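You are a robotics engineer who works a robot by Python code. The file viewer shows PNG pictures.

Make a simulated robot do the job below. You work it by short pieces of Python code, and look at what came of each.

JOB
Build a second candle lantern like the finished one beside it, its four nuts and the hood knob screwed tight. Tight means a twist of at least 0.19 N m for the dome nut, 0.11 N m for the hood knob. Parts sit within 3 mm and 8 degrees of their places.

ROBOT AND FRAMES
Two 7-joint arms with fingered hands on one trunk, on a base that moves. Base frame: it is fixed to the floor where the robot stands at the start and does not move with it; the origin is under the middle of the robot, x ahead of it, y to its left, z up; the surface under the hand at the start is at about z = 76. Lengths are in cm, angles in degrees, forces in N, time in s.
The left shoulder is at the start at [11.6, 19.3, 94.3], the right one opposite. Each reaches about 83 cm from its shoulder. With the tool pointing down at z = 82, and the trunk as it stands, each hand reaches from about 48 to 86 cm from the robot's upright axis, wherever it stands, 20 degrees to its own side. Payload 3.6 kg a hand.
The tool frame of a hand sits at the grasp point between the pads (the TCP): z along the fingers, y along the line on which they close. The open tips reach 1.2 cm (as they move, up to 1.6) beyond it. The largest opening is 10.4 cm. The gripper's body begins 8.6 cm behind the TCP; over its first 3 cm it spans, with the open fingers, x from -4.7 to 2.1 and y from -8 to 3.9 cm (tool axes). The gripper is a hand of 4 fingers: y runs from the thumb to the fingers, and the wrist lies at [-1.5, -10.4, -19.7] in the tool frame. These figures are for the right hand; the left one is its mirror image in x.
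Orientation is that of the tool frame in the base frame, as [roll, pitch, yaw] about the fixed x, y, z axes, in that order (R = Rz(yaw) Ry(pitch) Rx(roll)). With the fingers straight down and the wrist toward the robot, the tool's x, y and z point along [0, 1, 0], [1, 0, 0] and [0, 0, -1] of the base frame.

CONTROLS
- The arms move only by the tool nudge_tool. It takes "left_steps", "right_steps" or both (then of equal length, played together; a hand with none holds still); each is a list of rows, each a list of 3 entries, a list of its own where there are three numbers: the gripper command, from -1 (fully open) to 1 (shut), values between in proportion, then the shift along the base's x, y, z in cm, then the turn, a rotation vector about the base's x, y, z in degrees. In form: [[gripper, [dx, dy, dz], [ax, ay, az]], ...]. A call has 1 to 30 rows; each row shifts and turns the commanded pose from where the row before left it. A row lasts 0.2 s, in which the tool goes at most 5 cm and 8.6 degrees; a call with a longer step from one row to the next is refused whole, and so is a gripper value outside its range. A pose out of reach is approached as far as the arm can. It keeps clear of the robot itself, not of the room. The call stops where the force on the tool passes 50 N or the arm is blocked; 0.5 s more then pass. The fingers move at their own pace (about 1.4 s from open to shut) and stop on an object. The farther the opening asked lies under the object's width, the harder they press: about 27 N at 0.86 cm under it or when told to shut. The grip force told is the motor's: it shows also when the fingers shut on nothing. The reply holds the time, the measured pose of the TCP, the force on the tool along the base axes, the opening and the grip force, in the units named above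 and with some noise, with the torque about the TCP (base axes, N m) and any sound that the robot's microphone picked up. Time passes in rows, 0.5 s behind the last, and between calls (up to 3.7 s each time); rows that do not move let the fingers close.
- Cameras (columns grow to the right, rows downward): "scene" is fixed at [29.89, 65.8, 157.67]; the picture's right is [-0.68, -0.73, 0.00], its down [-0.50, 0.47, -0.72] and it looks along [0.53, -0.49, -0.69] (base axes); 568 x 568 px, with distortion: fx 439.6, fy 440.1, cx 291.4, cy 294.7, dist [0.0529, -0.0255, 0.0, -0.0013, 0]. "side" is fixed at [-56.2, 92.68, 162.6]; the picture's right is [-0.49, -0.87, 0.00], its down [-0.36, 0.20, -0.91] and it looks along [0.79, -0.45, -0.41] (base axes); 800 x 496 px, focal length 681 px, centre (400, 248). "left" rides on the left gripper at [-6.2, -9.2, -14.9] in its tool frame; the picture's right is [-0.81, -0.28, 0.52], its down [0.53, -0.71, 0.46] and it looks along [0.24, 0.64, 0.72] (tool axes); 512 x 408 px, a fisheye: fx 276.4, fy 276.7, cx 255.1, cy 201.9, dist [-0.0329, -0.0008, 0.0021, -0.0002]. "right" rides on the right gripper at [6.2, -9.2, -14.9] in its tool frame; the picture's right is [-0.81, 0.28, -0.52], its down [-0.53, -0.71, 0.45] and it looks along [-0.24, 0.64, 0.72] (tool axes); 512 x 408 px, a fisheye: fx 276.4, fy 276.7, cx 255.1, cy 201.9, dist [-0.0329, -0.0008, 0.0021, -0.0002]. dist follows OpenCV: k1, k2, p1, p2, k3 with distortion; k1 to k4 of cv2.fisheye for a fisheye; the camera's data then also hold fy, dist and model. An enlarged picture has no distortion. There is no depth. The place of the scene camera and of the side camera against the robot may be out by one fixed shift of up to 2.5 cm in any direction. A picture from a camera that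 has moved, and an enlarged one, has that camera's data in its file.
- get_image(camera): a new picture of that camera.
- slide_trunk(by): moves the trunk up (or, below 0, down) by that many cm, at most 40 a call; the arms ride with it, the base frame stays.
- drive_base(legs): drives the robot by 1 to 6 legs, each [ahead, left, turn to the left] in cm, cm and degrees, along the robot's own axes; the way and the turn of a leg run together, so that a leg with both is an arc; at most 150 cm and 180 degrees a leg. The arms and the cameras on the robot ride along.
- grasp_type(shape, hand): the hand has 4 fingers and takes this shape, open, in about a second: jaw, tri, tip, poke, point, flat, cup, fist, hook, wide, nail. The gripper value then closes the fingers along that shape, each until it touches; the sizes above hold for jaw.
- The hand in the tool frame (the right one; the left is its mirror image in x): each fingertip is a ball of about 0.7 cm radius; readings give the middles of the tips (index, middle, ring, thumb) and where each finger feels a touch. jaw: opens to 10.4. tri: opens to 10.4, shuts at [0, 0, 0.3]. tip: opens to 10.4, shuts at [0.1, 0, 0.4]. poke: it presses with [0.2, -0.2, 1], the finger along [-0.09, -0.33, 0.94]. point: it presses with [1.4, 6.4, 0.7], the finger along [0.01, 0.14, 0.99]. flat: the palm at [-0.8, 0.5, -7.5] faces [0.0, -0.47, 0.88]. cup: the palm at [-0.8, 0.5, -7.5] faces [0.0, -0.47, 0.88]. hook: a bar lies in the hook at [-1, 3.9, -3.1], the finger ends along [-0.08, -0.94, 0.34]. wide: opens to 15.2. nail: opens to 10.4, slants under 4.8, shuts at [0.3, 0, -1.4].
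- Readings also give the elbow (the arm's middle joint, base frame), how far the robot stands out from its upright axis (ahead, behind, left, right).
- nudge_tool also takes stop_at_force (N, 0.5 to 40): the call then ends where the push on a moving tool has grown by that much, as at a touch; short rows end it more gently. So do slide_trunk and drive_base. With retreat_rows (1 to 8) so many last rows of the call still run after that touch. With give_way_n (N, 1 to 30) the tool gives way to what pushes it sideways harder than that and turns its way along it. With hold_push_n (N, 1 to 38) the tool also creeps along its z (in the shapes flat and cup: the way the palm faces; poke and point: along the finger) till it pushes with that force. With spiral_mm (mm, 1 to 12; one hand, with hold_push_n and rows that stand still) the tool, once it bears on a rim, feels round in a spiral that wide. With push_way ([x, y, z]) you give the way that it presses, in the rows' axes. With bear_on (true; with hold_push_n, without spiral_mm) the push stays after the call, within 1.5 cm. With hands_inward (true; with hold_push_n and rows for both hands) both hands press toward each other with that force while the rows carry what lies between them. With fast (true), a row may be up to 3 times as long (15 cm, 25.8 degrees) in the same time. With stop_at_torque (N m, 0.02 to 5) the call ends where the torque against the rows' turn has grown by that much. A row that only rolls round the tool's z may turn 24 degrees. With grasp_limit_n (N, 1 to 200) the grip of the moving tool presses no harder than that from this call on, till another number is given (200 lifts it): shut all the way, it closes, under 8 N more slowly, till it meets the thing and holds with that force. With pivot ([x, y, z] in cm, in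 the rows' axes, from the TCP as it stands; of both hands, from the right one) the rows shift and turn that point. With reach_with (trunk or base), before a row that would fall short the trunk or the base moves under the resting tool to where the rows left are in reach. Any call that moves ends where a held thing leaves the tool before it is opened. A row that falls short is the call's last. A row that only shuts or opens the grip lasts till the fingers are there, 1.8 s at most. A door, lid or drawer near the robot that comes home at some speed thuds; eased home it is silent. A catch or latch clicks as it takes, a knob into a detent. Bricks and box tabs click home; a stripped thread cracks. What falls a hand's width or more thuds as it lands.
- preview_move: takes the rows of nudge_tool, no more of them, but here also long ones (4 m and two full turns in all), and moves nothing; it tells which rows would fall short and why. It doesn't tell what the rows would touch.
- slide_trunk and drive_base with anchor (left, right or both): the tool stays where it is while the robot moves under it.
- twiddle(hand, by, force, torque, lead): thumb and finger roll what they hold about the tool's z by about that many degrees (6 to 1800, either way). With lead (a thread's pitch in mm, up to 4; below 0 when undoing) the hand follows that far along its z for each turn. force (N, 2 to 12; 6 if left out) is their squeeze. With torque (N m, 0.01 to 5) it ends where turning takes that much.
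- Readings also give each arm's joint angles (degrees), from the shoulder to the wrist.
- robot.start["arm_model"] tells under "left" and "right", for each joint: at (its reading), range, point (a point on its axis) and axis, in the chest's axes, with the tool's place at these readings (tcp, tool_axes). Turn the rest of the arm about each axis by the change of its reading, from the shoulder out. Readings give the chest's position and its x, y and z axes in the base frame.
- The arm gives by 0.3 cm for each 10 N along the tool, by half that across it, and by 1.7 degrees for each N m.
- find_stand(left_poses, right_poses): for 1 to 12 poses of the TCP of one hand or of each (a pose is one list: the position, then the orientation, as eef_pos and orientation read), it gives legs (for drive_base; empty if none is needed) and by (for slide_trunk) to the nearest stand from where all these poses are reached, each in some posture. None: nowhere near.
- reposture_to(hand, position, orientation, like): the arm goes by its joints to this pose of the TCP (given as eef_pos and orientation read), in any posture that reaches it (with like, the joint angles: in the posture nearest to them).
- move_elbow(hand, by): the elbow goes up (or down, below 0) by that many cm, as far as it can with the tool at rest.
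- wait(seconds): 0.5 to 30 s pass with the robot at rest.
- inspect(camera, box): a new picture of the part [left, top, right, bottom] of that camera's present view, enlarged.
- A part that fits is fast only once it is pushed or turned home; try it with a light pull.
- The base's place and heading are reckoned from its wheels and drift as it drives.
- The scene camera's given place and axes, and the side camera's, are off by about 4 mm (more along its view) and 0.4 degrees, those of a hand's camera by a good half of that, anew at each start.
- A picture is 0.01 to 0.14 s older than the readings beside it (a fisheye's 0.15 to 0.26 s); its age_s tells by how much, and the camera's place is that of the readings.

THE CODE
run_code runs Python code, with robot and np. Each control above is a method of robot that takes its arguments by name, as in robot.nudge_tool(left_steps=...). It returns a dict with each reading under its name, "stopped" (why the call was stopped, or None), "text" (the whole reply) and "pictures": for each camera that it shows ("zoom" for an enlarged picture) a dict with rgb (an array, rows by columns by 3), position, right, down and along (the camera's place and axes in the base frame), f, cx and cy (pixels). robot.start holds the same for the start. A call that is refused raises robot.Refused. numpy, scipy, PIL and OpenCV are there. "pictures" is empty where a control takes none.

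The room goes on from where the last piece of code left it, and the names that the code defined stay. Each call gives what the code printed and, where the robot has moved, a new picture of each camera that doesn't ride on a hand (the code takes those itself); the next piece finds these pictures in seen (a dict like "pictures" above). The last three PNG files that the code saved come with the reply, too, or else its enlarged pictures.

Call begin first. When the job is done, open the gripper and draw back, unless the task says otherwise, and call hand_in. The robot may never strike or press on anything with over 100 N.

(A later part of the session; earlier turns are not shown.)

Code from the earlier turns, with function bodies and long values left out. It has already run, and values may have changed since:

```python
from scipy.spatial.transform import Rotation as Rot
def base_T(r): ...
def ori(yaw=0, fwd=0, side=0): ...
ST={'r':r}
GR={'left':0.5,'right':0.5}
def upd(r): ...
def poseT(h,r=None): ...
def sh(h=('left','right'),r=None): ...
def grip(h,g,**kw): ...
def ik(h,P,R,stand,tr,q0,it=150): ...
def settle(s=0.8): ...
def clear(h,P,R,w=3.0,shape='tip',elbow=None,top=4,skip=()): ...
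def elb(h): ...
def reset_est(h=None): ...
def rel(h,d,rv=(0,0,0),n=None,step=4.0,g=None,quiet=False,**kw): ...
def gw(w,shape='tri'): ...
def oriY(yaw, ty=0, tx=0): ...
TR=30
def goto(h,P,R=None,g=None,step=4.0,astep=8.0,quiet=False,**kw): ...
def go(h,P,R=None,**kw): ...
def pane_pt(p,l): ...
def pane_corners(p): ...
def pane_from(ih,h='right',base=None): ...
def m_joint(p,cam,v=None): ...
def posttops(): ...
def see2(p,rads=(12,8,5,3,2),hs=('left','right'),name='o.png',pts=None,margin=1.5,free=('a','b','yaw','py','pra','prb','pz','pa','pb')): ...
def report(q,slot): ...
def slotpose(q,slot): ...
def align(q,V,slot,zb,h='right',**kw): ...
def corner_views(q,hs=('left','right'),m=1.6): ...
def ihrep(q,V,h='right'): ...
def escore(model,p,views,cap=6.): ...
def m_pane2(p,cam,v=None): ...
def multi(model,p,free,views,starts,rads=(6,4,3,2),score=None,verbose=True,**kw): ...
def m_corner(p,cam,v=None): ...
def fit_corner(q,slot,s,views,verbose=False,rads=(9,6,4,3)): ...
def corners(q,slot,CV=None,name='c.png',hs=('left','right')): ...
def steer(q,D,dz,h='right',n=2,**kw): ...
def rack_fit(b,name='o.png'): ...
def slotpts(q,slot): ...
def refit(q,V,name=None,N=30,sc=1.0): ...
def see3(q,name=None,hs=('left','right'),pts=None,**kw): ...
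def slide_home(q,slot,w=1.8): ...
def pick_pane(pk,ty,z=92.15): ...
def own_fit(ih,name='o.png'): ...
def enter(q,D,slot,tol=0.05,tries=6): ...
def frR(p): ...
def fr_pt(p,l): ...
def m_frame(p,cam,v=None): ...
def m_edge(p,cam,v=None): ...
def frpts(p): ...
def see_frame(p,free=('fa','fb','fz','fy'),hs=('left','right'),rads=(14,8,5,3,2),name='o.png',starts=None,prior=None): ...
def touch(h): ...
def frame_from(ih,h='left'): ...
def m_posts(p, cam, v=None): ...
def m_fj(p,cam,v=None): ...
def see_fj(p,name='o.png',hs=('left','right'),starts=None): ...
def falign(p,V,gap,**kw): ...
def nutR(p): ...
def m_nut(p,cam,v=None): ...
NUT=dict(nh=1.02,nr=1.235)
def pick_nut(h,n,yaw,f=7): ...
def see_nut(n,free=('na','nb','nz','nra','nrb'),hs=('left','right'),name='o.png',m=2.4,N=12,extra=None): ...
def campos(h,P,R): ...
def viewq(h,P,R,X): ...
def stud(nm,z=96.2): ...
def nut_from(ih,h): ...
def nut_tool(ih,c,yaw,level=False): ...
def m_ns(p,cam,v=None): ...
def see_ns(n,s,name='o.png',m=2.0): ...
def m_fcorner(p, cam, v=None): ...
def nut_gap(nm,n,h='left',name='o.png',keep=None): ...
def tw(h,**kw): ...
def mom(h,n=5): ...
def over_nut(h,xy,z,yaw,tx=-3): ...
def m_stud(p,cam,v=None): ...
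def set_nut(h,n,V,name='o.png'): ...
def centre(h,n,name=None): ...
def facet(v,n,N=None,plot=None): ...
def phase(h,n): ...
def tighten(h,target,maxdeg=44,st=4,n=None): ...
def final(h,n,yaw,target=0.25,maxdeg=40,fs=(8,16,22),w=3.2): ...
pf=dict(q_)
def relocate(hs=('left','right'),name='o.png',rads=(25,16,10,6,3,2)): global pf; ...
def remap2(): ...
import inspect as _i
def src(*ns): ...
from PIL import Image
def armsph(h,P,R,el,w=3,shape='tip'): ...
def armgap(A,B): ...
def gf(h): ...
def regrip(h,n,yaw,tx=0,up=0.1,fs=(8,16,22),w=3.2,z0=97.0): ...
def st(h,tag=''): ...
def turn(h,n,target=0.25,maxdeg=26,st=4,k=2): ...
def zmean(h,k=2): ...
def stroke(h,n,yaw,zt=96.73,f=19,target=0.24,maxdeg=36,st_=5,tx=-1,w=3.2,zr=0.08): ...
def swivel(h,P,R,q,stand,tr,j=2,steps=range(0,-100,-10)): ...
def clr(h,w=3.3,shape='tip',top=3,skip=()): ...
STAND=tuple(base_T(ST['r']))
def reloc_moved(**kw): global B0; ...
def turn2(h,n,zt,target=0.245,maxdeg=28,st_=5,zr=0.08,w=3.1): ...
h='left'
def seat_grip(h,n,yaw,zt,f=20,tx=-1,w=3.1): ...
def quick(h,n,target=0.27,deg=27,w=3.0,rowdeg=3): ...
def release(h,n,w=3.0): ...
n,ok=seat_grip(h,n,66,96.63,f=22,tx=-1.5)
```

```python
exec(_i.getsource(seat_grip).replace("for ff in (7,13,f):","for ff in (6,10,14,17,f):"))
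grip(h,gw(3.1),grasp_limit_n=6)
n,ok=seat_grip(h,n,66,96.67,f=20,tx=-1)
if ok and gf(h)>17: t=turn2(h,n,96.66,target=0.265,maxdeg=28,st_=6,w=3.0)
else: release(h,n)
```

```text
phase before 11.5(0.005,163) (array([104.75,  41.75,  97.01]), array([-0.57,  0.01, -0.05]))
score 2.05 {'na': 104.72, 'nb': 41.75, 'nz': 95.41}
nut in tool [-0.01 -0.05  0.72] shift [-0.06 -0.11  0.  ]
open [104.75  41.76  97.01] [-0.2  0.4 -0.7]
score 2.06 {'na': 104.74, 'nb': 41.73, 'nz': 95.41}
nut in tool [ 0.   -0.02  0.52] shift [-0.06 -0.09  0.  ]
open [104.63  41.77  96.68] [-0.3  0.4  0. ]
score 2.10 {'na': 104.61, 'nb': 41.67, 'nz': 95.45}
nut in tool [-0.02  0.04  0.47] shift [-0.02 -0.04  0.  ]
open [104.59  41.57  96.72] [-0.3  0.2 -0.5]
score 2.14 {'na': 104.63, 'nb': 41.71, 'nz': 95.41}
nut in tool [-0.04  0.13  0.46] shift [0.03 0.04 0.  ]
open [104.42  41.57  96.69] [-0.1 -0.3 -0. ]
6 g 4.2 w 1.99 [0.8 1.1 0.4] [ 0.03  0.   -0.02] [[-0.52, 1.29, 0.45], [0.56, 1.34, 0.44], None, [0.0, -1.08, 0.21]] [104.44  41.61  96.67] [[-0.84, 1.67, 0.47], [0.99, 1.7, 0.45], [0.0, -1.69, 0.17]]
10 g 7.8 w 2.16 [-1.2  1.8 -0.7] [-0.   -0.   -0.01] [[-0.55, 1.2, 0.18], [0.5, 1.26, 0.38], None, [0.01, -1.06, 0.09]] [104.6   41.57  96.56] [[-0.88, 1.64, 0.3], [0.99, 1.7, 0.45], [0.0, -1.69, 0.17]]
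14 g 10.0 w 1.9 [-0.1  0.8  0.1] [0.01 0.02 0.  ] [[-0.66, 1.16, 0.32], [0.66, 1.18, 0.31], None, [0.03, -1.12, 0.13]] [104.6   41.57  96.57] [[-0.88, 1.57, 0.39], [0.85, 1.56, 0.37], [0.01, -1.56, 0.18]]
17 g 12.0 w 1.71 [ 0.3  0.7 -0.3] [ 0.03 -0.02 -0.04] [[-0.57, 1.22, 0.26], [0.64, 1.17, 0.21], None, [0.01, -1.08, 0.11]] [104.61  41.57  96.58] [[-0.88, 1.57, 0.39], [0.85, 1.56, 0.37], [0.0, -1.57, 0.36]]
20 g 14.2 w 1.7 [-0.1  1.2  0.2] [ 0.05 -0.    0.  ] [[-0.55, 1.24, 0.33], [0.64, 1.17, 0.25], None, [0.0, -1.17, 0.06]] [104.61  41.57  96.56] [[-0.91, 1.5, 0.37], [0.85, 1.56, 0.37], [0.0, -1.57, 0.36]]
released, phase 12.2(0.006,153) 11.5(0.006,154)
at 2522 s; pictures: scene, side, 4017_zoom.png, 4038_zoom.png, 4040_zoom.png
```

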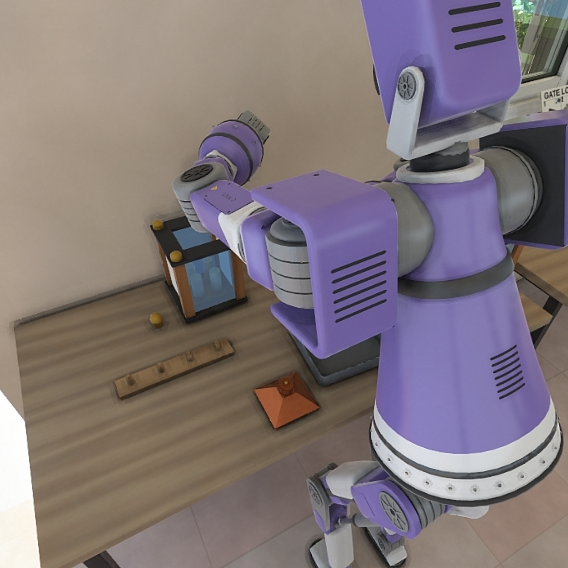

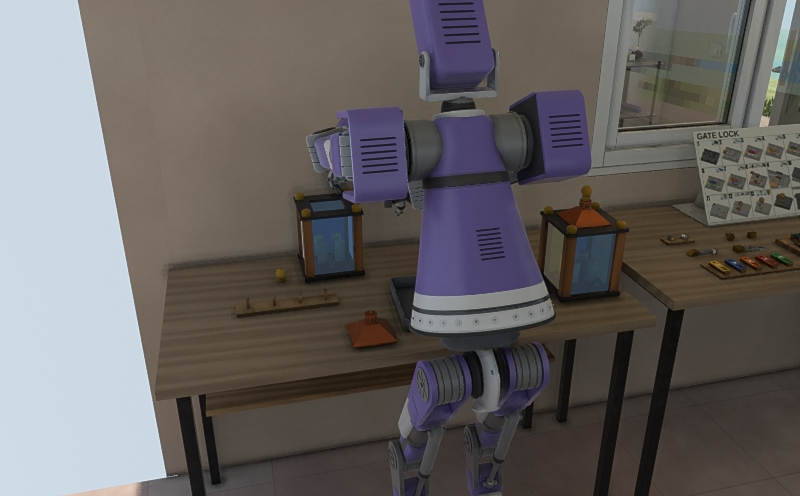

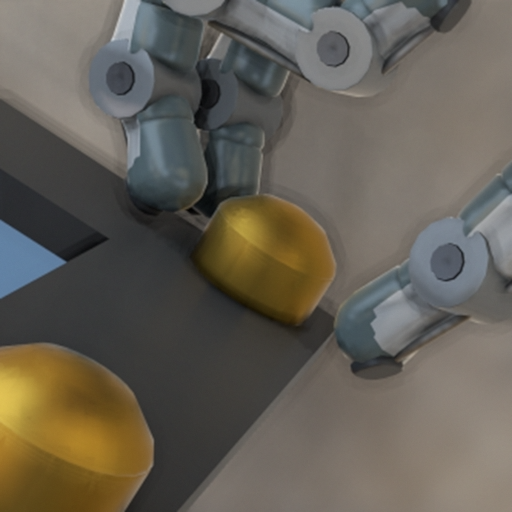

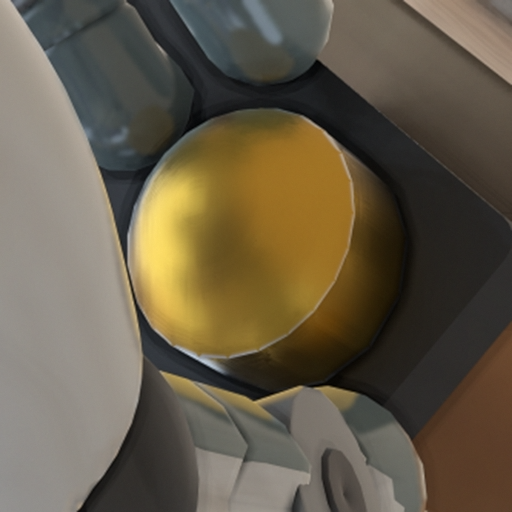

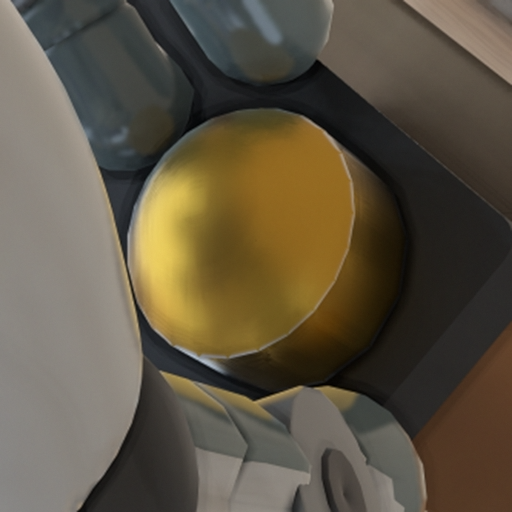

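```python
grip(h,gw(3.1),grasp_limit_n=6)
n,ok=seat_grip(h,n,66,96.66,f=20,tx=-1)
if ok: t=turn2(h,n,96.62,target=0.265,maxdeg=28,st_=6,w=3.0)
else: release(h,n)
```

```text
phase before 12.0(0.006,155) (array([104.61,  41.67,  96.81]), array([-0.68,  0.24,  0.2 ]))
score 2.10 {'na': 104.73, 'nb': 41.69, 'nz': 95.37}
nut in tool [-0.09 -0.04  0.69] shift [ 0.01 -0.14  0.  ]
open [104.61  41.67  96.81] [-0.1 -0.3  0.1]
score 2.15 {'na': 104.72, 'nb': 41.75, 'nz': 95.43}
nut in tool [0.01 0.07 0.64] shift [-0.03  0.    0.  ]
open [104.57  41.62  96.91] [ 0.4  0.1 -0.4]
score 2.07 {'na': 104.73, 'nb': 41.72, 'nz': 95.42}
nut in tool [0.01 0.18 0.46] shift [0.02 0.11 0.  ]
open [104.58  41.46  96.65] [ 0.2 -0.1  0.4]
score 2.12 {'na': 104.63, 'nb': 41.74, 'nz': 95.44}
nut in tool [-0.09  0.06  0.45] shift [ 0.05 -0.05  0.  ]
open [104.51  41.77  96.65] [-0.2  0.2 -0.1]
6 g 5.8 w 1.89 [ 0.6  1.3 -0.2] [ 0.01 -0.01  0.  ] [[-0.58, 1.26, 0.35], [0.57, 1.18, 0.24], None, [-0.14, -1.19, 0.07]] [104.53  41.79  96.61] [[-0.9, 1.63, 0.42], [0.88, 1.55, 0.43], [0.0, -1.74, 0.38]]
10 g 6.7 w 1.46 [-1.1  0.8 -0.1] [0.1  0.01 0.  ] [[-0.85, 0.98, 0.35], [0.57, 1.12, 1.11], None, [0.01, -1.11, 0.08]] [104.49  41.76  96.49] [[-0.92, 1.1, 0.36], [0.98, 1.33, 0.44], [0.02, -1.31, 0.13]]
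bad grip
released, phase 11.8(0.006,153) 11.8(0.006,153)
at 2542 s; pictures: scene, side, 4081_zoom.png, 4094_zoom.png, 4096_zoom.png
```

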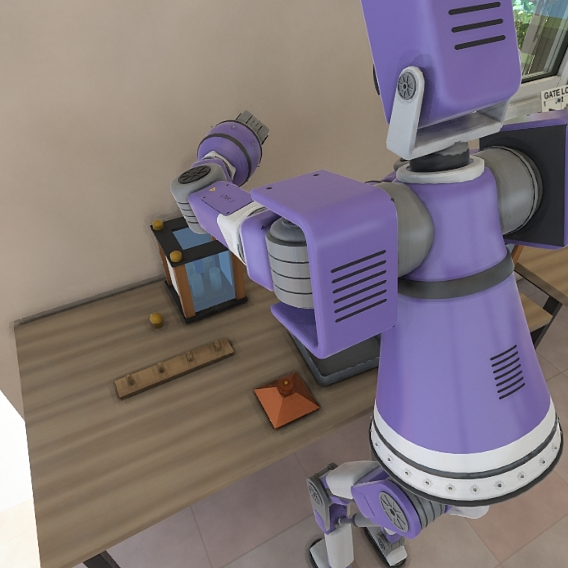

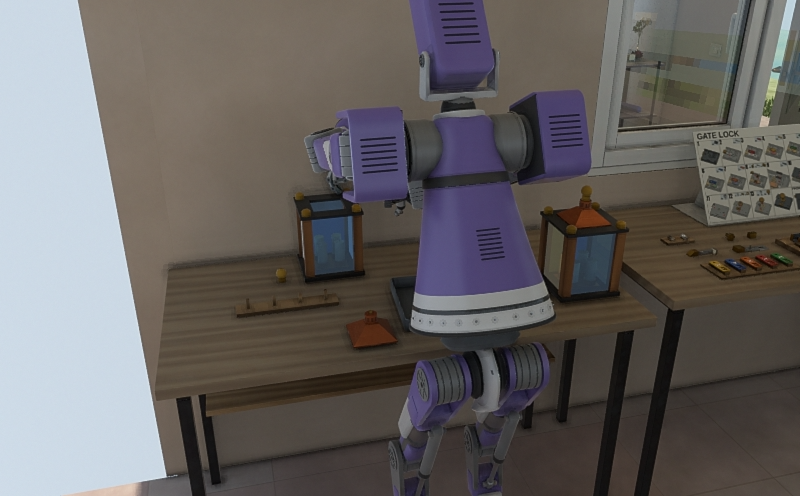

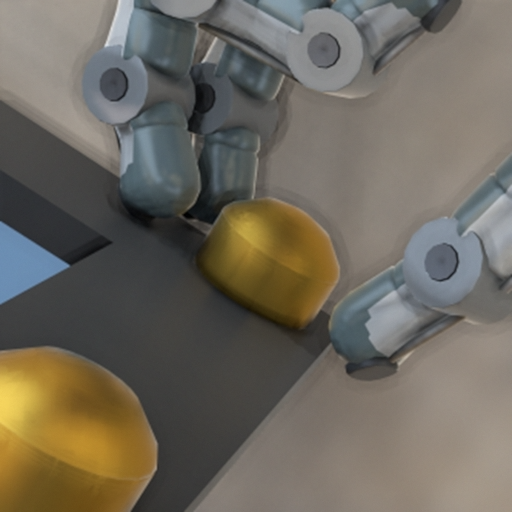

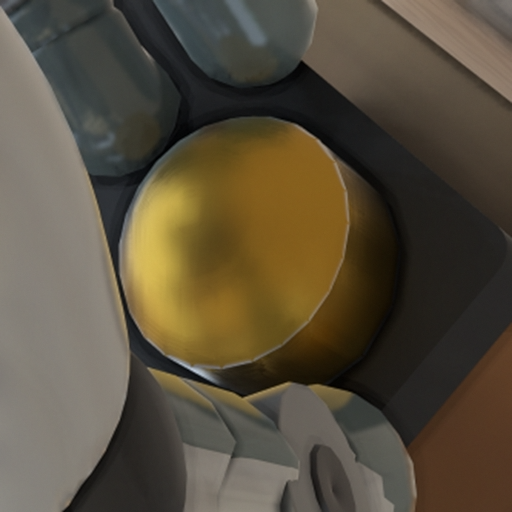

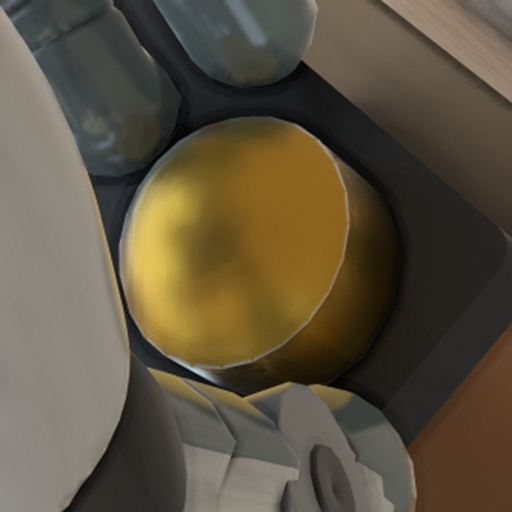

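```python
exec(_i.getsource(seat_grip).replace("for ff in (6,10,14,17,f):","for ff in (7,13,f):")) if False else None
def seat_grip(h,n,yaw,zt,f=20,tx=-1,w=3.1,verbose=True):
    grip(h,gw(w),grasp_limit_n=7); settle(0.5)
    rel(h,[0,0,0.35],n=2,quiet=True); settle(0.6); reset_est(h)
    P,R=over_nut(h,[n['na'],n['nb']],zt+0.3,yaw,tx); r=goto(h,P,R,astep=6,step=1,quiet=True); settle(0.8); print('phase before',phase(h,n))
    import io,contextlib
    for it in range(5):
        with contextlib.redirect_stdout(io.StringIO()): n,d=centre(h,n)
        p0,F,_=zmean(h,3)
        if np.linalg.norm(F)>2: print('contact while open'); return n,False
        if np.linalg.norm(d)<0.1 and abs(p0[2]-zt)<0.04: break
        if it<4: rel(h,d*0.6+[0,0,(zt-p0[2])*0.65],n=3,quiet=True); settle(0.5)
    print('open',p0,d.round(2))
    for ff in (7,13,f):
        grip(h,1,grasp_limit_n=ff); F,T=st(h,str(ff)); tips=ST['r'][h+'_fingertips']
        if not T or not T[0] or not T[1] or not T[3] or np.linalg.norm(F)>4.5 or max(T[i][2] for i in(0,3))>0.58 or T[1][2]>0.8 or abs(tips[3][0])>0.35: grip(h,gw(w)); print('bad grip'); return n,False
    return n,True
for k in range(3):
    n,ok=seat_grip(h,n,66,96.70,f=20,tx=-1.5)
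    if ok:
        t=turn2(h,n,96.68,target=0.265,maxdeg=28,st_=6,w=3.0)
        if t>0.245: break
```

```text
phase before 11.8(0.006,150)
open [104.63  41.63  96.69] [0.01 0.   0.  ]
7 g 4.1 w 2.06 [-0.7  1.   0.2] [-0.01  0.01  0.  ] [[-0.59, 1.33, 0.16], [0.58, 1.31, 0.29], None, [0.0, -1.14, 0.06]] [104.63  41.66  96.66] [[-0.93, 1.52, 0.39], [0.92, 1.67, 0.42], [0.08, -1.67, 0.31]]
13 g 9.6 w 1.83 [ 0.   1.1 -0.4] [ 0.01 -0.01 -0.02] [[-0.63, 1.21, 0.33], [0.59, 1.17, 0.36], None, [-0.09, -1.06, 0.15]] [104.64  41.67  96.64] [[-0.93, 1.52, 0.39], [0.91, 1.67, 0.34], [-0.09, -1.55, 0.34]]
20 g 19.9 w 1.29 [ 2.  -1.4 -4.2] [ 0.18 -0.06 -0.06] [[-0.7, 1.08, 0.25], [0.55, 1.41, 1.12], None, [0.01, -1.07, 0.02]] [104.75  41.55  96.54] [[-0.8, 1.12, 0.34], [1.0, 1.46, 0.35], [0.03, -1.12, 0.18]]
bad grip
phase before 12.0(0.007,156)
open [104.57  41.6   96.73] [-0.01  0.01  0.  ]
7 g 5.9 w 1.99 [0.3 1.  0.2] [0.02 0.03 0.01] [[-0.56, 1.11, 0.35], [0.56, 1.2, 0.37], None, [0.03, -1.2, 0.21]] [104.5   41.61  96.66] [[-0.89, 1.57, 0.43], [0.74, 1.57, 0.41], [-0.02, -1.72, 0.18]]
13 g 13.2 w 1.74 [-0.3 -0.2  0. ] [0.02 0.   0.01] [[-0.68, 1.13, 0.15], [0.63, 1.2, 0.27], None, [0.02, -1.13, 0.22]] [104.5   41.59  96.63] [[-0.92, 1.49, 0.44], [0.93, 1.63, 0.43], [0.05, -1.7, 0.29]]
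20 g 19.5 w 1.5 [ 2.2 -0.6  0.2] [ 0.04  0.01 -0.03] [[-0.6, 1.2, 0.21], [0.78, 1.18, 0.29], None, [-0.06, -1.13, -0.05]] [104.69  41.57  96.69] [[-0.85, 1.4, 0.37], [1.02, 1.44, 0.41], [0.04, -1.59, 0.27]]
6 deg  Mz 0.110 (0.01) F [-0.8 -0.2 -0.2] g 20.4 dp [-0.13  0.09 -0.05] [[-0.6, 1.32, 0.34], [0.67, 1.1, 0.72], [-0.08, -1.24, 0.1]] th [-0.08, -1.54, 0.29] ph 12.0(0.008,86)  []
12 deg  Mz 0.160 (0.16) F [-1.9  3.2  0.2] g 20.3 dp [-0.18  0.28 -0.03] [[-0.72, 0.98, 0.33], [0.65, 0.98, 1.13], [-0.03, -1.29, 0.1]] th [-0.08, -1.45, 0.22] ph 10.5(0.009,83)  []
18 deg  Mz 0.135 (0.23) F [-3.6  5.7  0.2] g 20.1 dp [-0.29  0.3  -0.02] [[-0.85, 1.13, 0.3], [0.47, 0.87, 1.03], [0.59, -0.79, 0.07]] th [0.89, -1.21, 0.19] ph 12.8(0.008,88)  []
released, phase 9.8(0.006,153)
phase before 9.8(0.007,160)
open [104.64  41.57  96.68] [-0.06  0.02  0.  ]
7 g 5.0 w 1.77 [-0.2 -0.3 -0.1] [0.02 0.01 0.02] [[-0.49, 1.23, 0.3], [0.55, 1.29, 0.4], None, [0.04, -1.03, 0.22]] [104.65  41.56  96.64] [[-0.85, 1.59, 0.44], [1.01, 1.72, 0.33], [-0.03, -1.82, 0.31]]
13 g 13.0 w 1.58 [ 0.7 -1.5 -2.8] [-0.02  0.01  0.  ] [[-0.58, 1.22, 0.17], [0.65, 1.37, 0.34], None, [0.03, -1.09, 0.25]] [104.6   41.56  96.64] [[-0.86, 1.47, 0.46], [0.84, 1.64, 0.46], [-0.04, -1.6, 0.26]]
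20 g 19.8 w 1.4 [ 1.5 -1.8 -2.8] [0.01 0.03 0.04] [[-0.74, 1.1, 0.23], [0.58, 1.17, 0.32], None, [-0.05, -1.15, 0.22]] [104.61  41.66  96.62] [[-1.05, 1.35, 0.44], [0.84, 1.49, 0.37], [0.04, -1.61, 0.24]]
6 deg  Mz 0.020 (-0.02) F [-4.   0.7 -0.1] g 20.0 dp [-0.21 -0.09 -0.07] [[-0.79, 1.21, 0.49], [0.79, 0.99, 0.98], [0.01, -0.97, 0.11]] th [0.04, -1.03, 0.35] ph 6.8(0.008,82)  []
12 deg  Mz 0.000 (-0.01) F [-9.7 -0.1  6.2] g 15.7 dp [-0.28  0.01 -0.07] [[-0.97, 1.26, 0.23], [0.66, 0.91, 0.97], [-0.16, -0.87, 0.16]] th [-0.08, -1.08, 0.22] ph 3.5(0.009,77)  []
released, phase 2.8(0.006,148)
at 2618 s; pictures: scene, side, 4273_zoom.png, 4278_zoom.png, 4282_zoom.png
```

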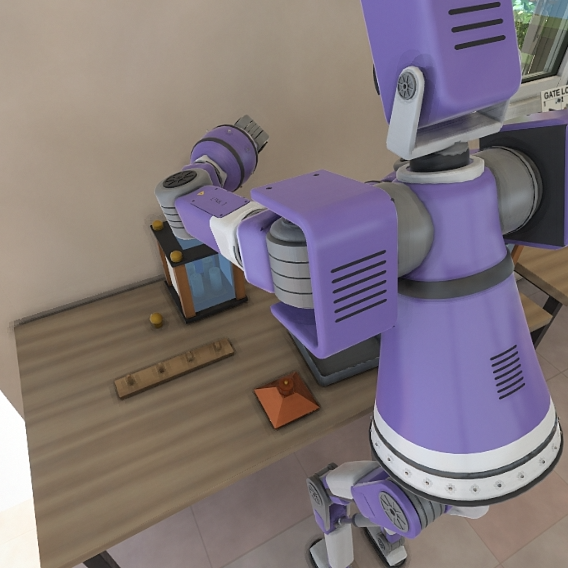

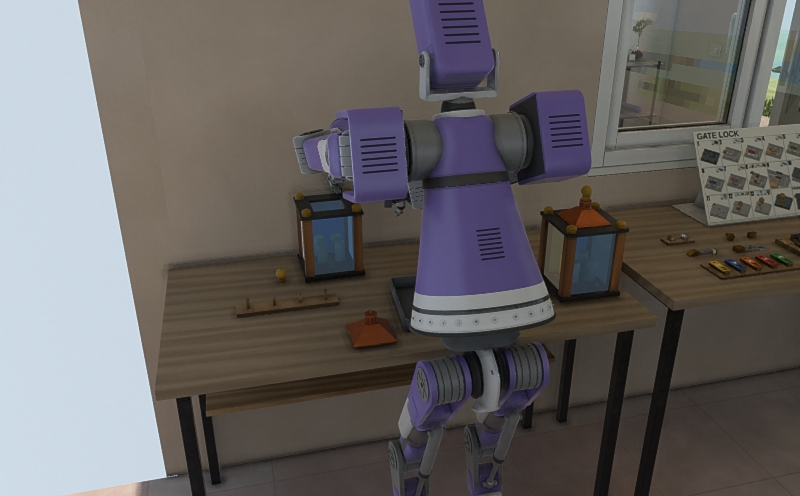

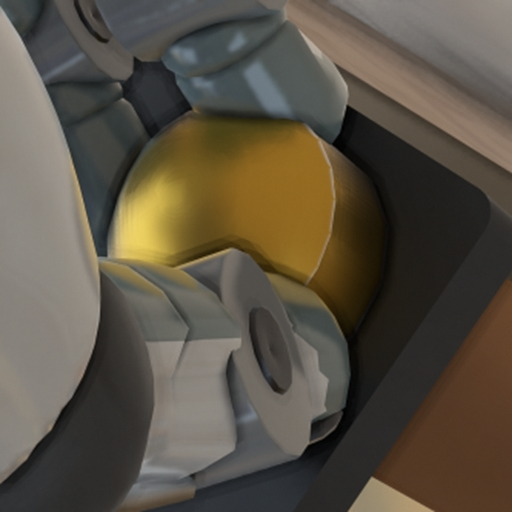

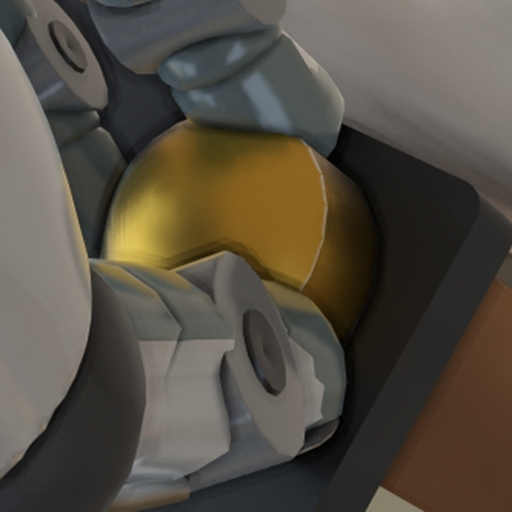

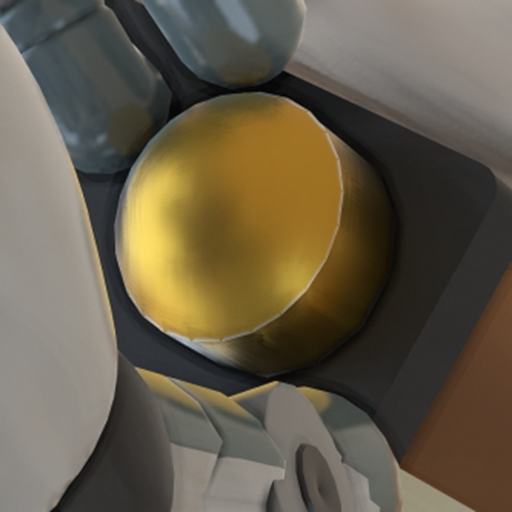

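```python
rel('left',[0,0,3],n=4,quiet=True,stop_at_force=4); settle(0.5); reset_est('left'); go('left',[99,46,104],ori(40),step=2.5); go('left',[91,62,105],ori(-35,5,-8))
go('right',[85,26,102],ori(15,20,0)); go('right',[90,26,105],ori(40,0,12)); settle(0.5)
V=reloc_moved(); s=stud('BR'); print(s)
def side_pose(xy,phi,z=96.25,lam=10,depth=0.3):
    R=oriY(-phi,90-lam,0); return np.array([xy[0],xy[1],z])-R@np.array([0.1,0,depth]),R
q=ST['r']['right_joint angles']
for phi in(5,10,20,30,38,42):
    P,R=side_pose(s,phi); e,q,el=ik('right',P,R,STAND,TR,q); print(phi,e,q.astype(int).tolist(),el,clear('right',P,R,3.2,'tip',el,5,skip=('rodBR',)))
```

```text
a=97.896(0.05) b=48.645(0.06) yaw=-0.255(0.08) fa=97.947(0.05) fb=48.606(0.06) fz=95.307(0.03) fy=-0.815(0.12) | n,med [(437, 0.56), (464, 0.45)]
moved [0.01 0.05 0.  ] 0.2792738279276033
[104.67  41.82  96.2 ]
5 0.01 [82, 15, -94, 59, 75, 15, 81] [ 73.   5. 110.] [(0.1, 'top', 23), (0.4, 'wall', 26), (7.8, 'rodFR', 21), (10.9, 'model', 39), (11.3, 'modeltop', 39)]
10 0.01 [71, 15, -74, 64, 102, 6, 37] [ 70.   5. 106.] [(0.1, 'top', 23), (0.7, 'wall', 26), (7.3, 'rodFR', 21), (8.0, 'model', 39), (9.9, 'modelhood', 39)]
20 0.0 [76, 15, -86, 70, 135, 26, 14] [ 71.   5. 107.] [(0.1, 'top', 23), (1.1, 'wall', 25), (6.4, 'rodFR', 21), (8.6, 'model', 39), (10.2, 'modelhood', 39)]
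30 0.0 [75, 13, -88, 73, 143, 41, 7] [ 71.   6. 107.] [(0.1, 'top', 23), (1.5, 'wall', 25), (4.8, 'rodFR', 4), (9.4, 'model', 39), (10.5, 'rodBL', 23)]
38 0.0 [73, 9, -87, 73, 146, 51, 4] [ 71.   8. 106.] [(0.1, 'top', 23), (1.9, 'wall', 25), (2.9, 'rodFR', 4), (10.1, 'model', 39), (10.2, 'rodBL', 23)]
42 0.0 [72, 7, -86, 73, 146, 56, 3] [ 71.   9. 106.] [(0.1, 'top', 23), (2.0, 'rodFR', 4), (2.0, 'wall', 24), (10.0, 'rodBL', 23), (11.0, 'model', 39)]
at 2627 s; pictures: scene, side, o.png
```

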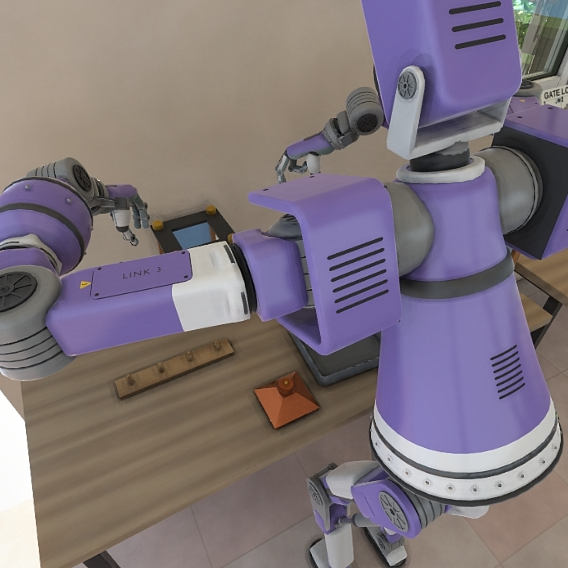

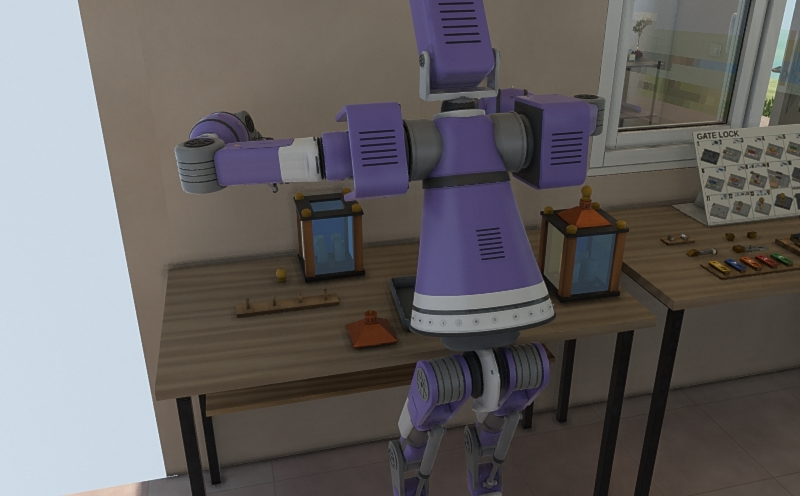

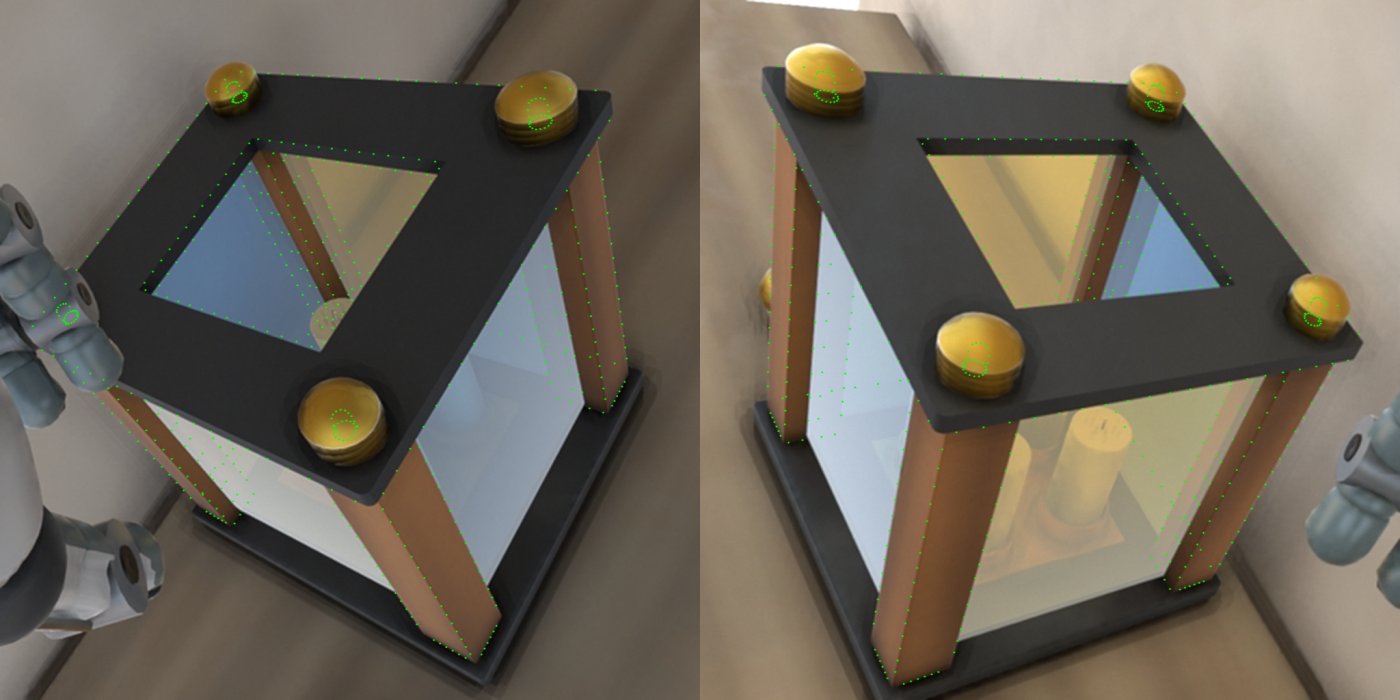

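```python
h='right'
go(h,[90,24,104],ori(0,0,0)); upd(robot.grasp_type(shape='tip',hand=h)); GR[h]=-1; reset_est(h); grip(h,gw(3.3),grasp_limit_n=7)
P,R=side_pose([97,31],20,z=101); go(h,P,R,astep=7); sh(h); print(clr(h,3.3,'tip'),elb(h))
r=upd(robot.move_elbow(hand=h,by=6)); reset_est(h); sh(h); print(elb(h))
P,R=side_pose(s,20,z=99.3); go(h,P,R,step=1.5,stop_at_force=4); sh(h); print(clr(h,3.3,'tip'),elb(h))
go('left',[92,60,101.5],ori(-50,20,-25),step=2); print(clr('left',3.1,'tri')); settle(0.6)
n=dict(NUT,na=s[0],nb=s[1],nz=95.38,nra=0,nrb=0)
n,V=see_nut(n,free=('na','nb','nz'),m=4,name='o.png')
Image.fromarray(robot.get_image(camera='right')['pictures']['right']['rgb']).resize((1024,816)).save('b.png')
```

```text
right t=2636 stop stopped in row 12 (right hand): the arm was blocked (forearm on something outside); the commanded pose is now the measured one T [ 97.04  30.52 101.12] rv [ 78.3 -14.2 -16.3] F [-0.2 -0.1 -0.5] M [ 0.03 -0.   -0.02] w 3.69 f 0.1 j [ 56  39 -61 107 -18 -26 152]
Traceback (most recent call last):
  File "code274", line 3, in <module>
    P,R=side_pose([97,31],20,z=101); go(h,P,R,astep=7); sh(h); print(clr(h,3.3,'tip'),elb(h))
                                     ~~^^^^^^^^^^^^^^^
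  File "code98", line 7, in go
    if r['stopped']: raise RuntimeError(r['stopped'])
                     ^^^^^^^^^^^^^^^^^^^^^^^^^^^^^^^^
RuntimeError: stopped in row 12 (right hand): the arm was blocked (forearm on something outside); the commanded pose is now the measured one
at 2636 s; hardest press of base, trunk or arm so far: 39 N; pictures: scene, side
```

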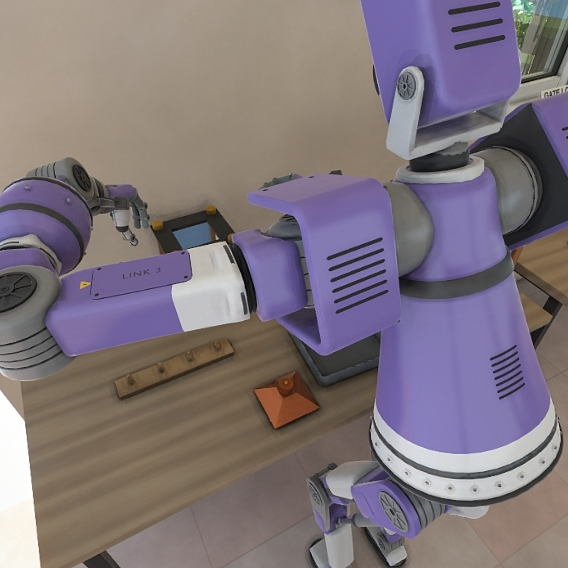

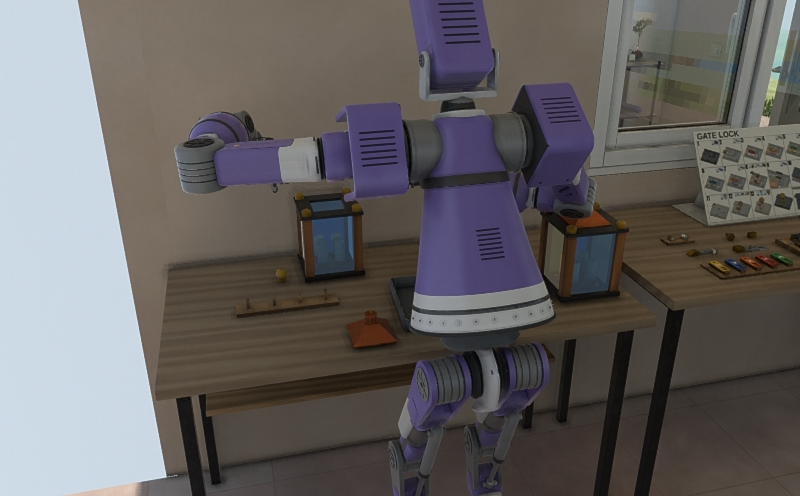

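```python
print(elb('right'),clr('right',3.3,'tip')); print(ST['r']['text'][-700:])
Image.fromarray(robot.inspect(camera='side',box=[500,130,660,310])['pictures']['zoom']['rgb']).save('a.png')
Image.fromarray(robot.get_image(camera='left')['pictures']['left']['rgb']).resize((1024,816)).save('b.png')
```

```text
[ 62.73  -7.15 104.8 ] [(-0.8, 'modeltop', 39), (0.4, 'modelhood', 39), (2.6, 'model', 39)]
-0.64, -5.46], [-0.06, -2.51, 0.25]]
right_joint angles: [56.5, 38.8, -61.3, 106.6, -17.7, -25.8, 151.7]
right_elbow: [58.94, -22.63, 104.8]
right joints allow a turn about the tool's z of: [180.0, -360.0]
the right forearm leant on something, up to 39 N
trunk travel left (down, up): [-47.1, 6.5]
robot x, y, heading: [47.2, 18.31, -14.6]
stands out: [59.4, 26.0, 56.0, 44.2]
chest position: [50.52, 17.56, 125.06]
chest axes: [[0.9071, -0.2382, -0.347], [0.2539, 0.9672, -0.0002], [0.3356, -0.088, 0.9379]]
hardest press of base, trunk or arm so far: 39 N
stops so far: 1
stopped in row 12 (right hand): the arm was blocked (forearm on something outside); the commanded pose is now the measured one
at 2636 s; hardest press of base, trunk or arm so far: 39 N; pictures: a.png, b.png
```

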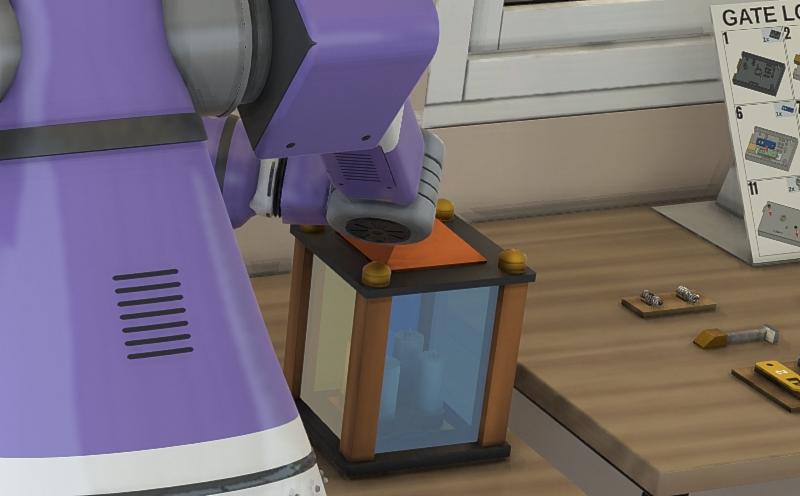

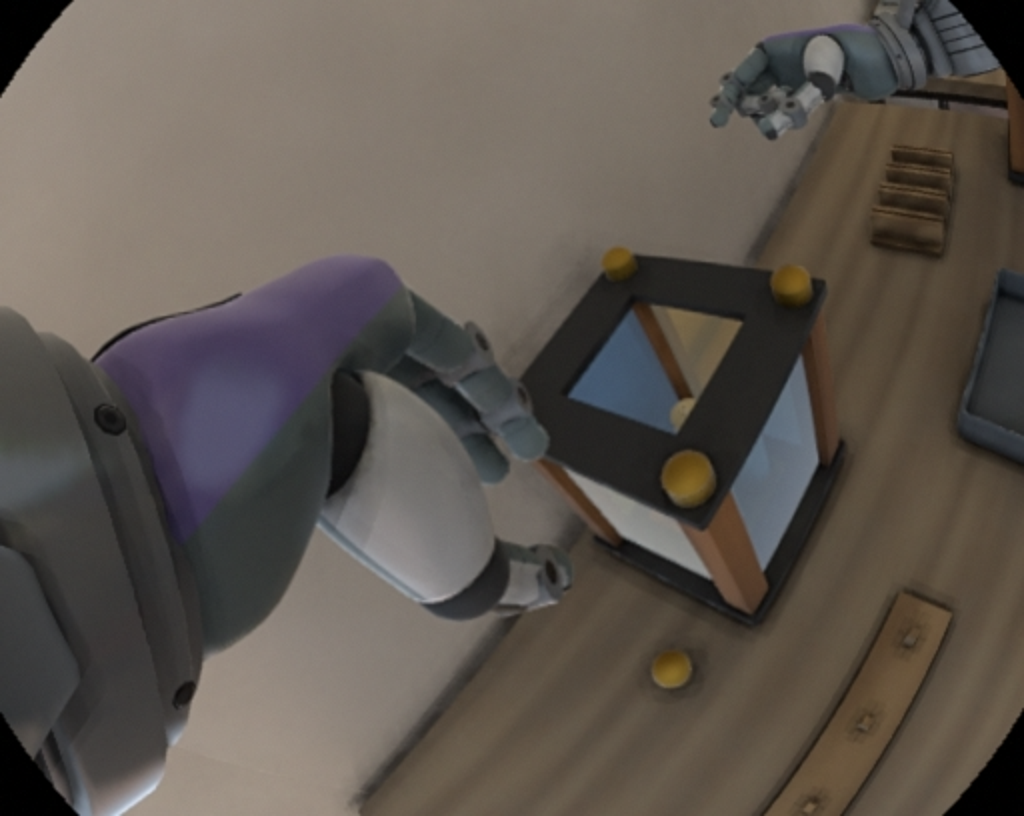

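```python
r=upd(robot.drive_base(legs=[[0,6,0]])); settle(); reset_est(); STAND=tuple(base_T(ST['r'])); print(r['stopped'],STAND,elb('right'),clr('right',3.3,'tip')); print([l for l in r['text'].split('\n') if 'lean' in l or 'sound' in l or 'press' in l])
Image.fromarray(robot.inspect(camera='side',box=[500,130,660,310])['pictures']['zoom']['rgb']).save('a.png')
```

```text
None (np.float64(41.46533521552007), np.float64(35.647549361275175), 0.0) [ 62.47  -1.07 104.34] [(2.9, 'model', 39), (3.6, 'modelhood', 39), (4.7, 'rodFR', 23)]
['hardest press of base, trunk or arm so far: 39 N']
at 2638 s; hardest press of base, trunk or arm so far: 39 N; pictures: scene, side, a.png
```

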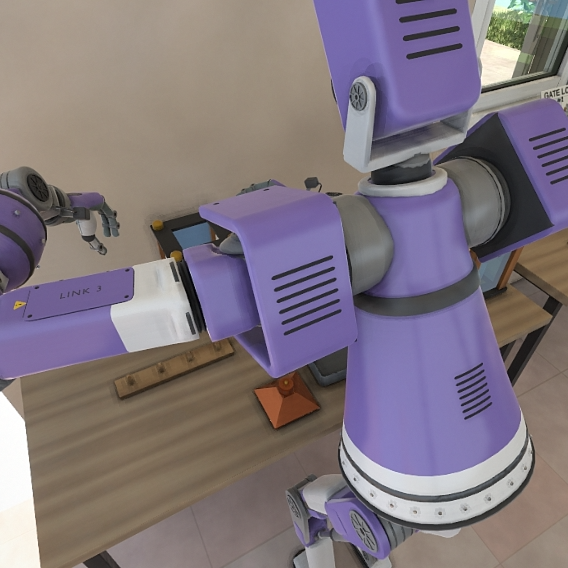

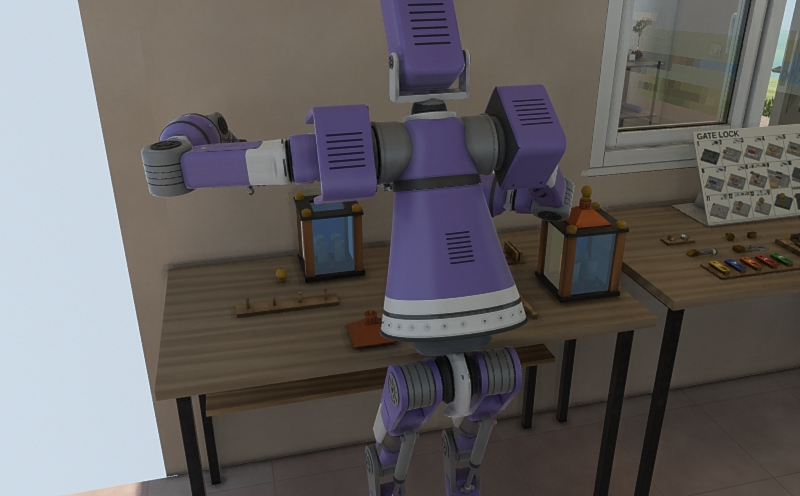

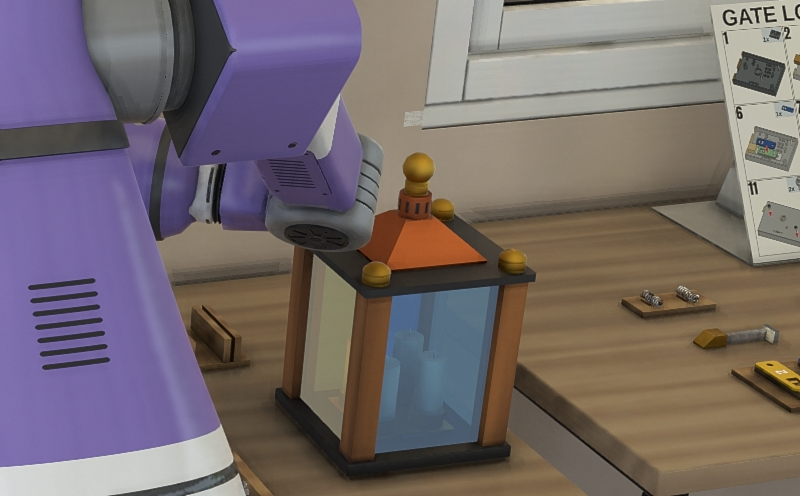

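```python
sh('right'); q0=np.array(ST['r']['right_joint angles'])
P0,R0=poseT('right')
for db in(3,6,9): print(db,clear('right',P0+[0,db,0],R0,3.3,'tip',elb('right')+[0,db,0],3))
for sb in(36,42,46,50):
  for j3 in(-55,-80,-110):
    q=q0.copy(); q[2]=j3; out=[]
    for phi in(20,10,20,30,38):
        P,R=side_pose(s,phi); e,q,el=ik('right',P,R,(41.5,sb,0),TR,q); out.append((phi,e,q.astype(int).tolist(),el.tolist(),clear('right',P,R,3.2,'tip',el,1,skip=('rodBR','top','wall','rodFR','rodBL','rodFL'))[0][0]))
    print(sb,j3)
    for o in (out[1],out[3],out[4]): print('    ',o)
```

```text
right t=2638 stop None T [ 97.08  36.57 101.12] rv [ 78.3 -14.2 -16.3] F [ 0.4  0.3 -0.9] M [-0.01 -0.   -0.01] w 3.69 f 0.1 j [ 57  39 -61 107 -18 -26 152]
3 [(3.6, 'rodFR', 22), (4.5, 'model', 39), (5.0, 'top', 23)]
6 [(3.4, 'rodFR', 22), (3.4, 'top', 32), (4.8, 'rodBR', 25)]
9 [(2.6, 'rodFR', 33), (3.3, 'top', 32), (4.8, 'rodBR', 25)]
36 -55
     (10, 0.0, [65, 22, -63, 70, -19, 2, 152], [68.0, 7.0, 104.0], 8.2)
     (30, 0.01, [51, 15, -49, 82, -31, -24, 148], [64.0, 11.0, 99.0], 9.9)
     (38, 0.0, [47, 9, -45, 83, -39, -31, 149], [62.0, 14.0, 98.0], 12.9)
36 -80
     (10, 0.01, [64, 22, -63, 70, -26, 2, 159], [68.0, 7.0, 104.0], 8.2)
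     (30, 0.0, [54, 17, -55, 82, -34, -26, 156], [65.0, 10.0, 100.0], 9.1)
     (38, 0.0, [51, 13, -52, 83, -40, -35, 156], [64.0, 12.0, 99.0], 11.0)
36 -110
     (10, 0.0, [64, 22, -62, 70, -38, 2, 170], [68.0, 7.0, 104.0], 8.2)
     (30, 0.0, [59, 20, -64, 82, -37, -29, 167], [66.0, 8.0, 102.0], 8.5)
     (38, 0.0, [57, 17, -62, 83, -39, -40, 166], [66.0, 10.0, 101.0], 9.7)
42 -55
     (10, 0.0, [64, 30, -61, 72, -19, 7, 154], [67.0, 9.0, 105.0], 10.4)
     (30, 0.01, [50, 24, -48, 86, -27, -20, 149], [63.0, 12.0, 100.0], 11.2)
     (38, 0.0, [46, 18, -44, 88, -34, -29, 149], [61.0, 15.0, 98.0], 14.0)
42 -80
     (10, 0.01, [63, 29, -60, 72, -26, 8, 160], [67.0, 10.0, 105.0], 11.1)
     (30, 0.0, [53, 26, -53, 86, -31, -22, 157], [63.0, 11.0, 101.0], 10.9)
     (38, 0.0, [49, 21, -50, 88, -36, -32, 157], [62.0, 13.0, 100.0], 12.7)
42 -110
     (10, 0.0, [62, 29, -57, 72, -37, 8, 169], [66.0, 10.0, 104.0], 10.8)
     (30, 0.0, [57, 28, -61, 86, -36, -25, 168], [65.0, 10.0, 103.0], 10.3)
     (38, 0.01, [55, 25, -60, 88, -37, -36, 167], [64.0, 12.0, 102.0], 11.8)
46 -55
     (10, 0.01, [63, 34, -60, 72, -19, 12, 155], [66.0, 11.0, 106.0], 12.7)
     (30, 0.01, [49, 29, -47, 87, -25, -17, 150], [62.0, 14.0, 101.0], 13.2)
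     (38, 0.0, [45, 24, -43, 90, -31, -26, 150], [60.0, 16.0, 99.0], 15.2)
46 -80
     (10, 0.01, [62, 33, -57, 72, -26, 12, 161], [66.0, 12.0, 105.0], 12.9)
     (30, 0.0, [51, 31, -51, 87, -30, -18, 158], [62.0, 13.0, 102.0], 12.9)
     (38, 0.0, [48, 27, -48, 90, -34, -28, 157], [61.0, 15.0, 100.0], 14.3)
46 -110
     (10, 0.0, [60, 32, -54, 72, -36, 13, 168], [65.0, 12.0, 105.0], 13.1)
     (30, 0.0, [55, 33, -57, 87, -36, -20, 168], [63.0, 12.0, 103.0], 12.2)
     (38, 0.0, [53, 30, -56, 90, -37, -32, 167], [63.0, 13.0, 102.0], 12.8)
50 -55
     (10, 0.01, [62, 37, -58, 70, -19, 17, 156], [65.0, 14.0, 106.0], 15.2)
     (30, 0.01, [48, 34, -45, 87, -23, -13, 150], [61.0, 15.0, 102.0], 14.7)
     (38, 0.0, [43, 29, -40, 91, -28, -23, 149], [59.0, 17.0, 100.0], 16.5)
50 -80
     (10, 0.01, [60, 36, -55, 70, -26, 17, 161], [65.0, 14.0, 106.0], 15.2)
     (30, 0.0, [50, 35, -48, 87, -28, -14, 158], [61.0, 15.0, 102.0], 14.7)
     (38, 0.0, [46, 31, -45, 91, -32, -24, 157], [60.0, 16.0, 101.0], 15.6)
50 -110
     (10, 0.0, [58, 35, -50, 70, -36, 19, 168], [64.0, 15.0, 105.0], 15.0)
     (30, 0.01, [53, 37, -53, 87, -36, -15, 169], [62.0, 14.0, 103.0], 13.9)
     (38, 0.0, [51, 35, -53, 91, -36, -27, 168], [61.0, 15.0, 102.0], 14.8)
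at 2638 s; hardest press of base, trunk or arm so far: 39 N; pictures: none, as the robot has not moved
```

```python
print(clr('left',3.1,'tri'))
r=upd(robot.drive_base(legs=[[0,5,0]])); settle(); reset_est(); STAND=tuple(base_T(ST['r'])); print(r['stopped'],STAND,elb('right'),clr('right',3.3,'tip'))
def sgo(h,P,R,w=3.3,shape='tip',seg=4.0,aseg=15,minel=4.0,**kw):
    P0,R0=poseT(h); rv=Rot.from_matrix(R@R0.T).as_rotvec(); k=int(max(1,np.ceil(np.linalg.norm(P-P0)/seg),np.ceil(np.degrees(np.linalg.norm(rv))/aseg)))
    for i in range(1,k+1):
        Pi=P0+(np.array(P)-P0)*i/k; Ri=Rot.from_rotvec(rv*i/k).as_matrix()@R0
        e,q,el=ik(h,Pi,Ri,STAND,TR,ST['r'][h+'_joint angles']); c=[x for x in clear(h,Pi,Ri,w,shape,el,12) if x[1].startswith('model')]
        if c and c[0][0]<minel: raise RuntimeError('elbow near model %s'%c)
        go(h,Pi,Ri,**kw)
    print(h,poseT(h)[0],np.round(ST['r'][h+'_joint angles']).astype(int),elb(h),clr(h,w,shape))
go('left',[92,61,102.5],ori(-50,15,-25),step=3); print(clr('left',3.1,'tri'))
P,R=side_pose([102,40.5],22,z=100.5); sgo('right',P,R,step=2); settle(0.6)
p=dict(pf); V=relocate(hs=('left',),name=None); s=stud('BR'); print(s)
n=dict(NUT,na=s[0],nb=s[1],nz=95.38,nra=0,nrb=0)
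n,V=see_nut(n,free=('na','nb','nz'),m=4,name='o.png')
Image.fromarray(robot.get_image(camera='right')['pictures']['right']['rgb']).resize((1024,816)).save('b.png')
```

```text
[(11.5, 'rodFL', 24), (12.5, 'top', 24), (13.5, 'wall', 30)]
None (np.float64(41.314953428996766), np.float64(40.7421725385359), -0.09999999999999964) [ 62.74   3.81 104.66] [(3.5, 'rodFR', 22), (3.9, 'top', 32), (4.9, 'rodBR', 25)]
[(5.8, 'rodFL', 24), (7.1, 'top', 23), (10.7, 'rodBL', 28)]
right [101.88  40.12 100.43] [ 58  34 -57  96 -14 -20 148] [ 63.94   5.82 104.03] [(2.8, 'rodBR', 24), (3.8, 'wall', 25), (4.1, 'top', 32)]
a=97.900(0.08) b=48.657(0.09) yaw=-0.336(0.12) fa=97.938(0.08) fb=48.635(0.09) fz=95.277(0.07) fy=-0.708(0.22) | n,med [(411, 0.51)]
[104.66  41.82  96.2 ]
score 2.04 {'na': 104.76, 'nb': 41.74, 'nz': 95.21}
at 2644 s; hardest press of base, trunk or arm so far: 39 N; pictures: scene, side, o.png, b.png
```

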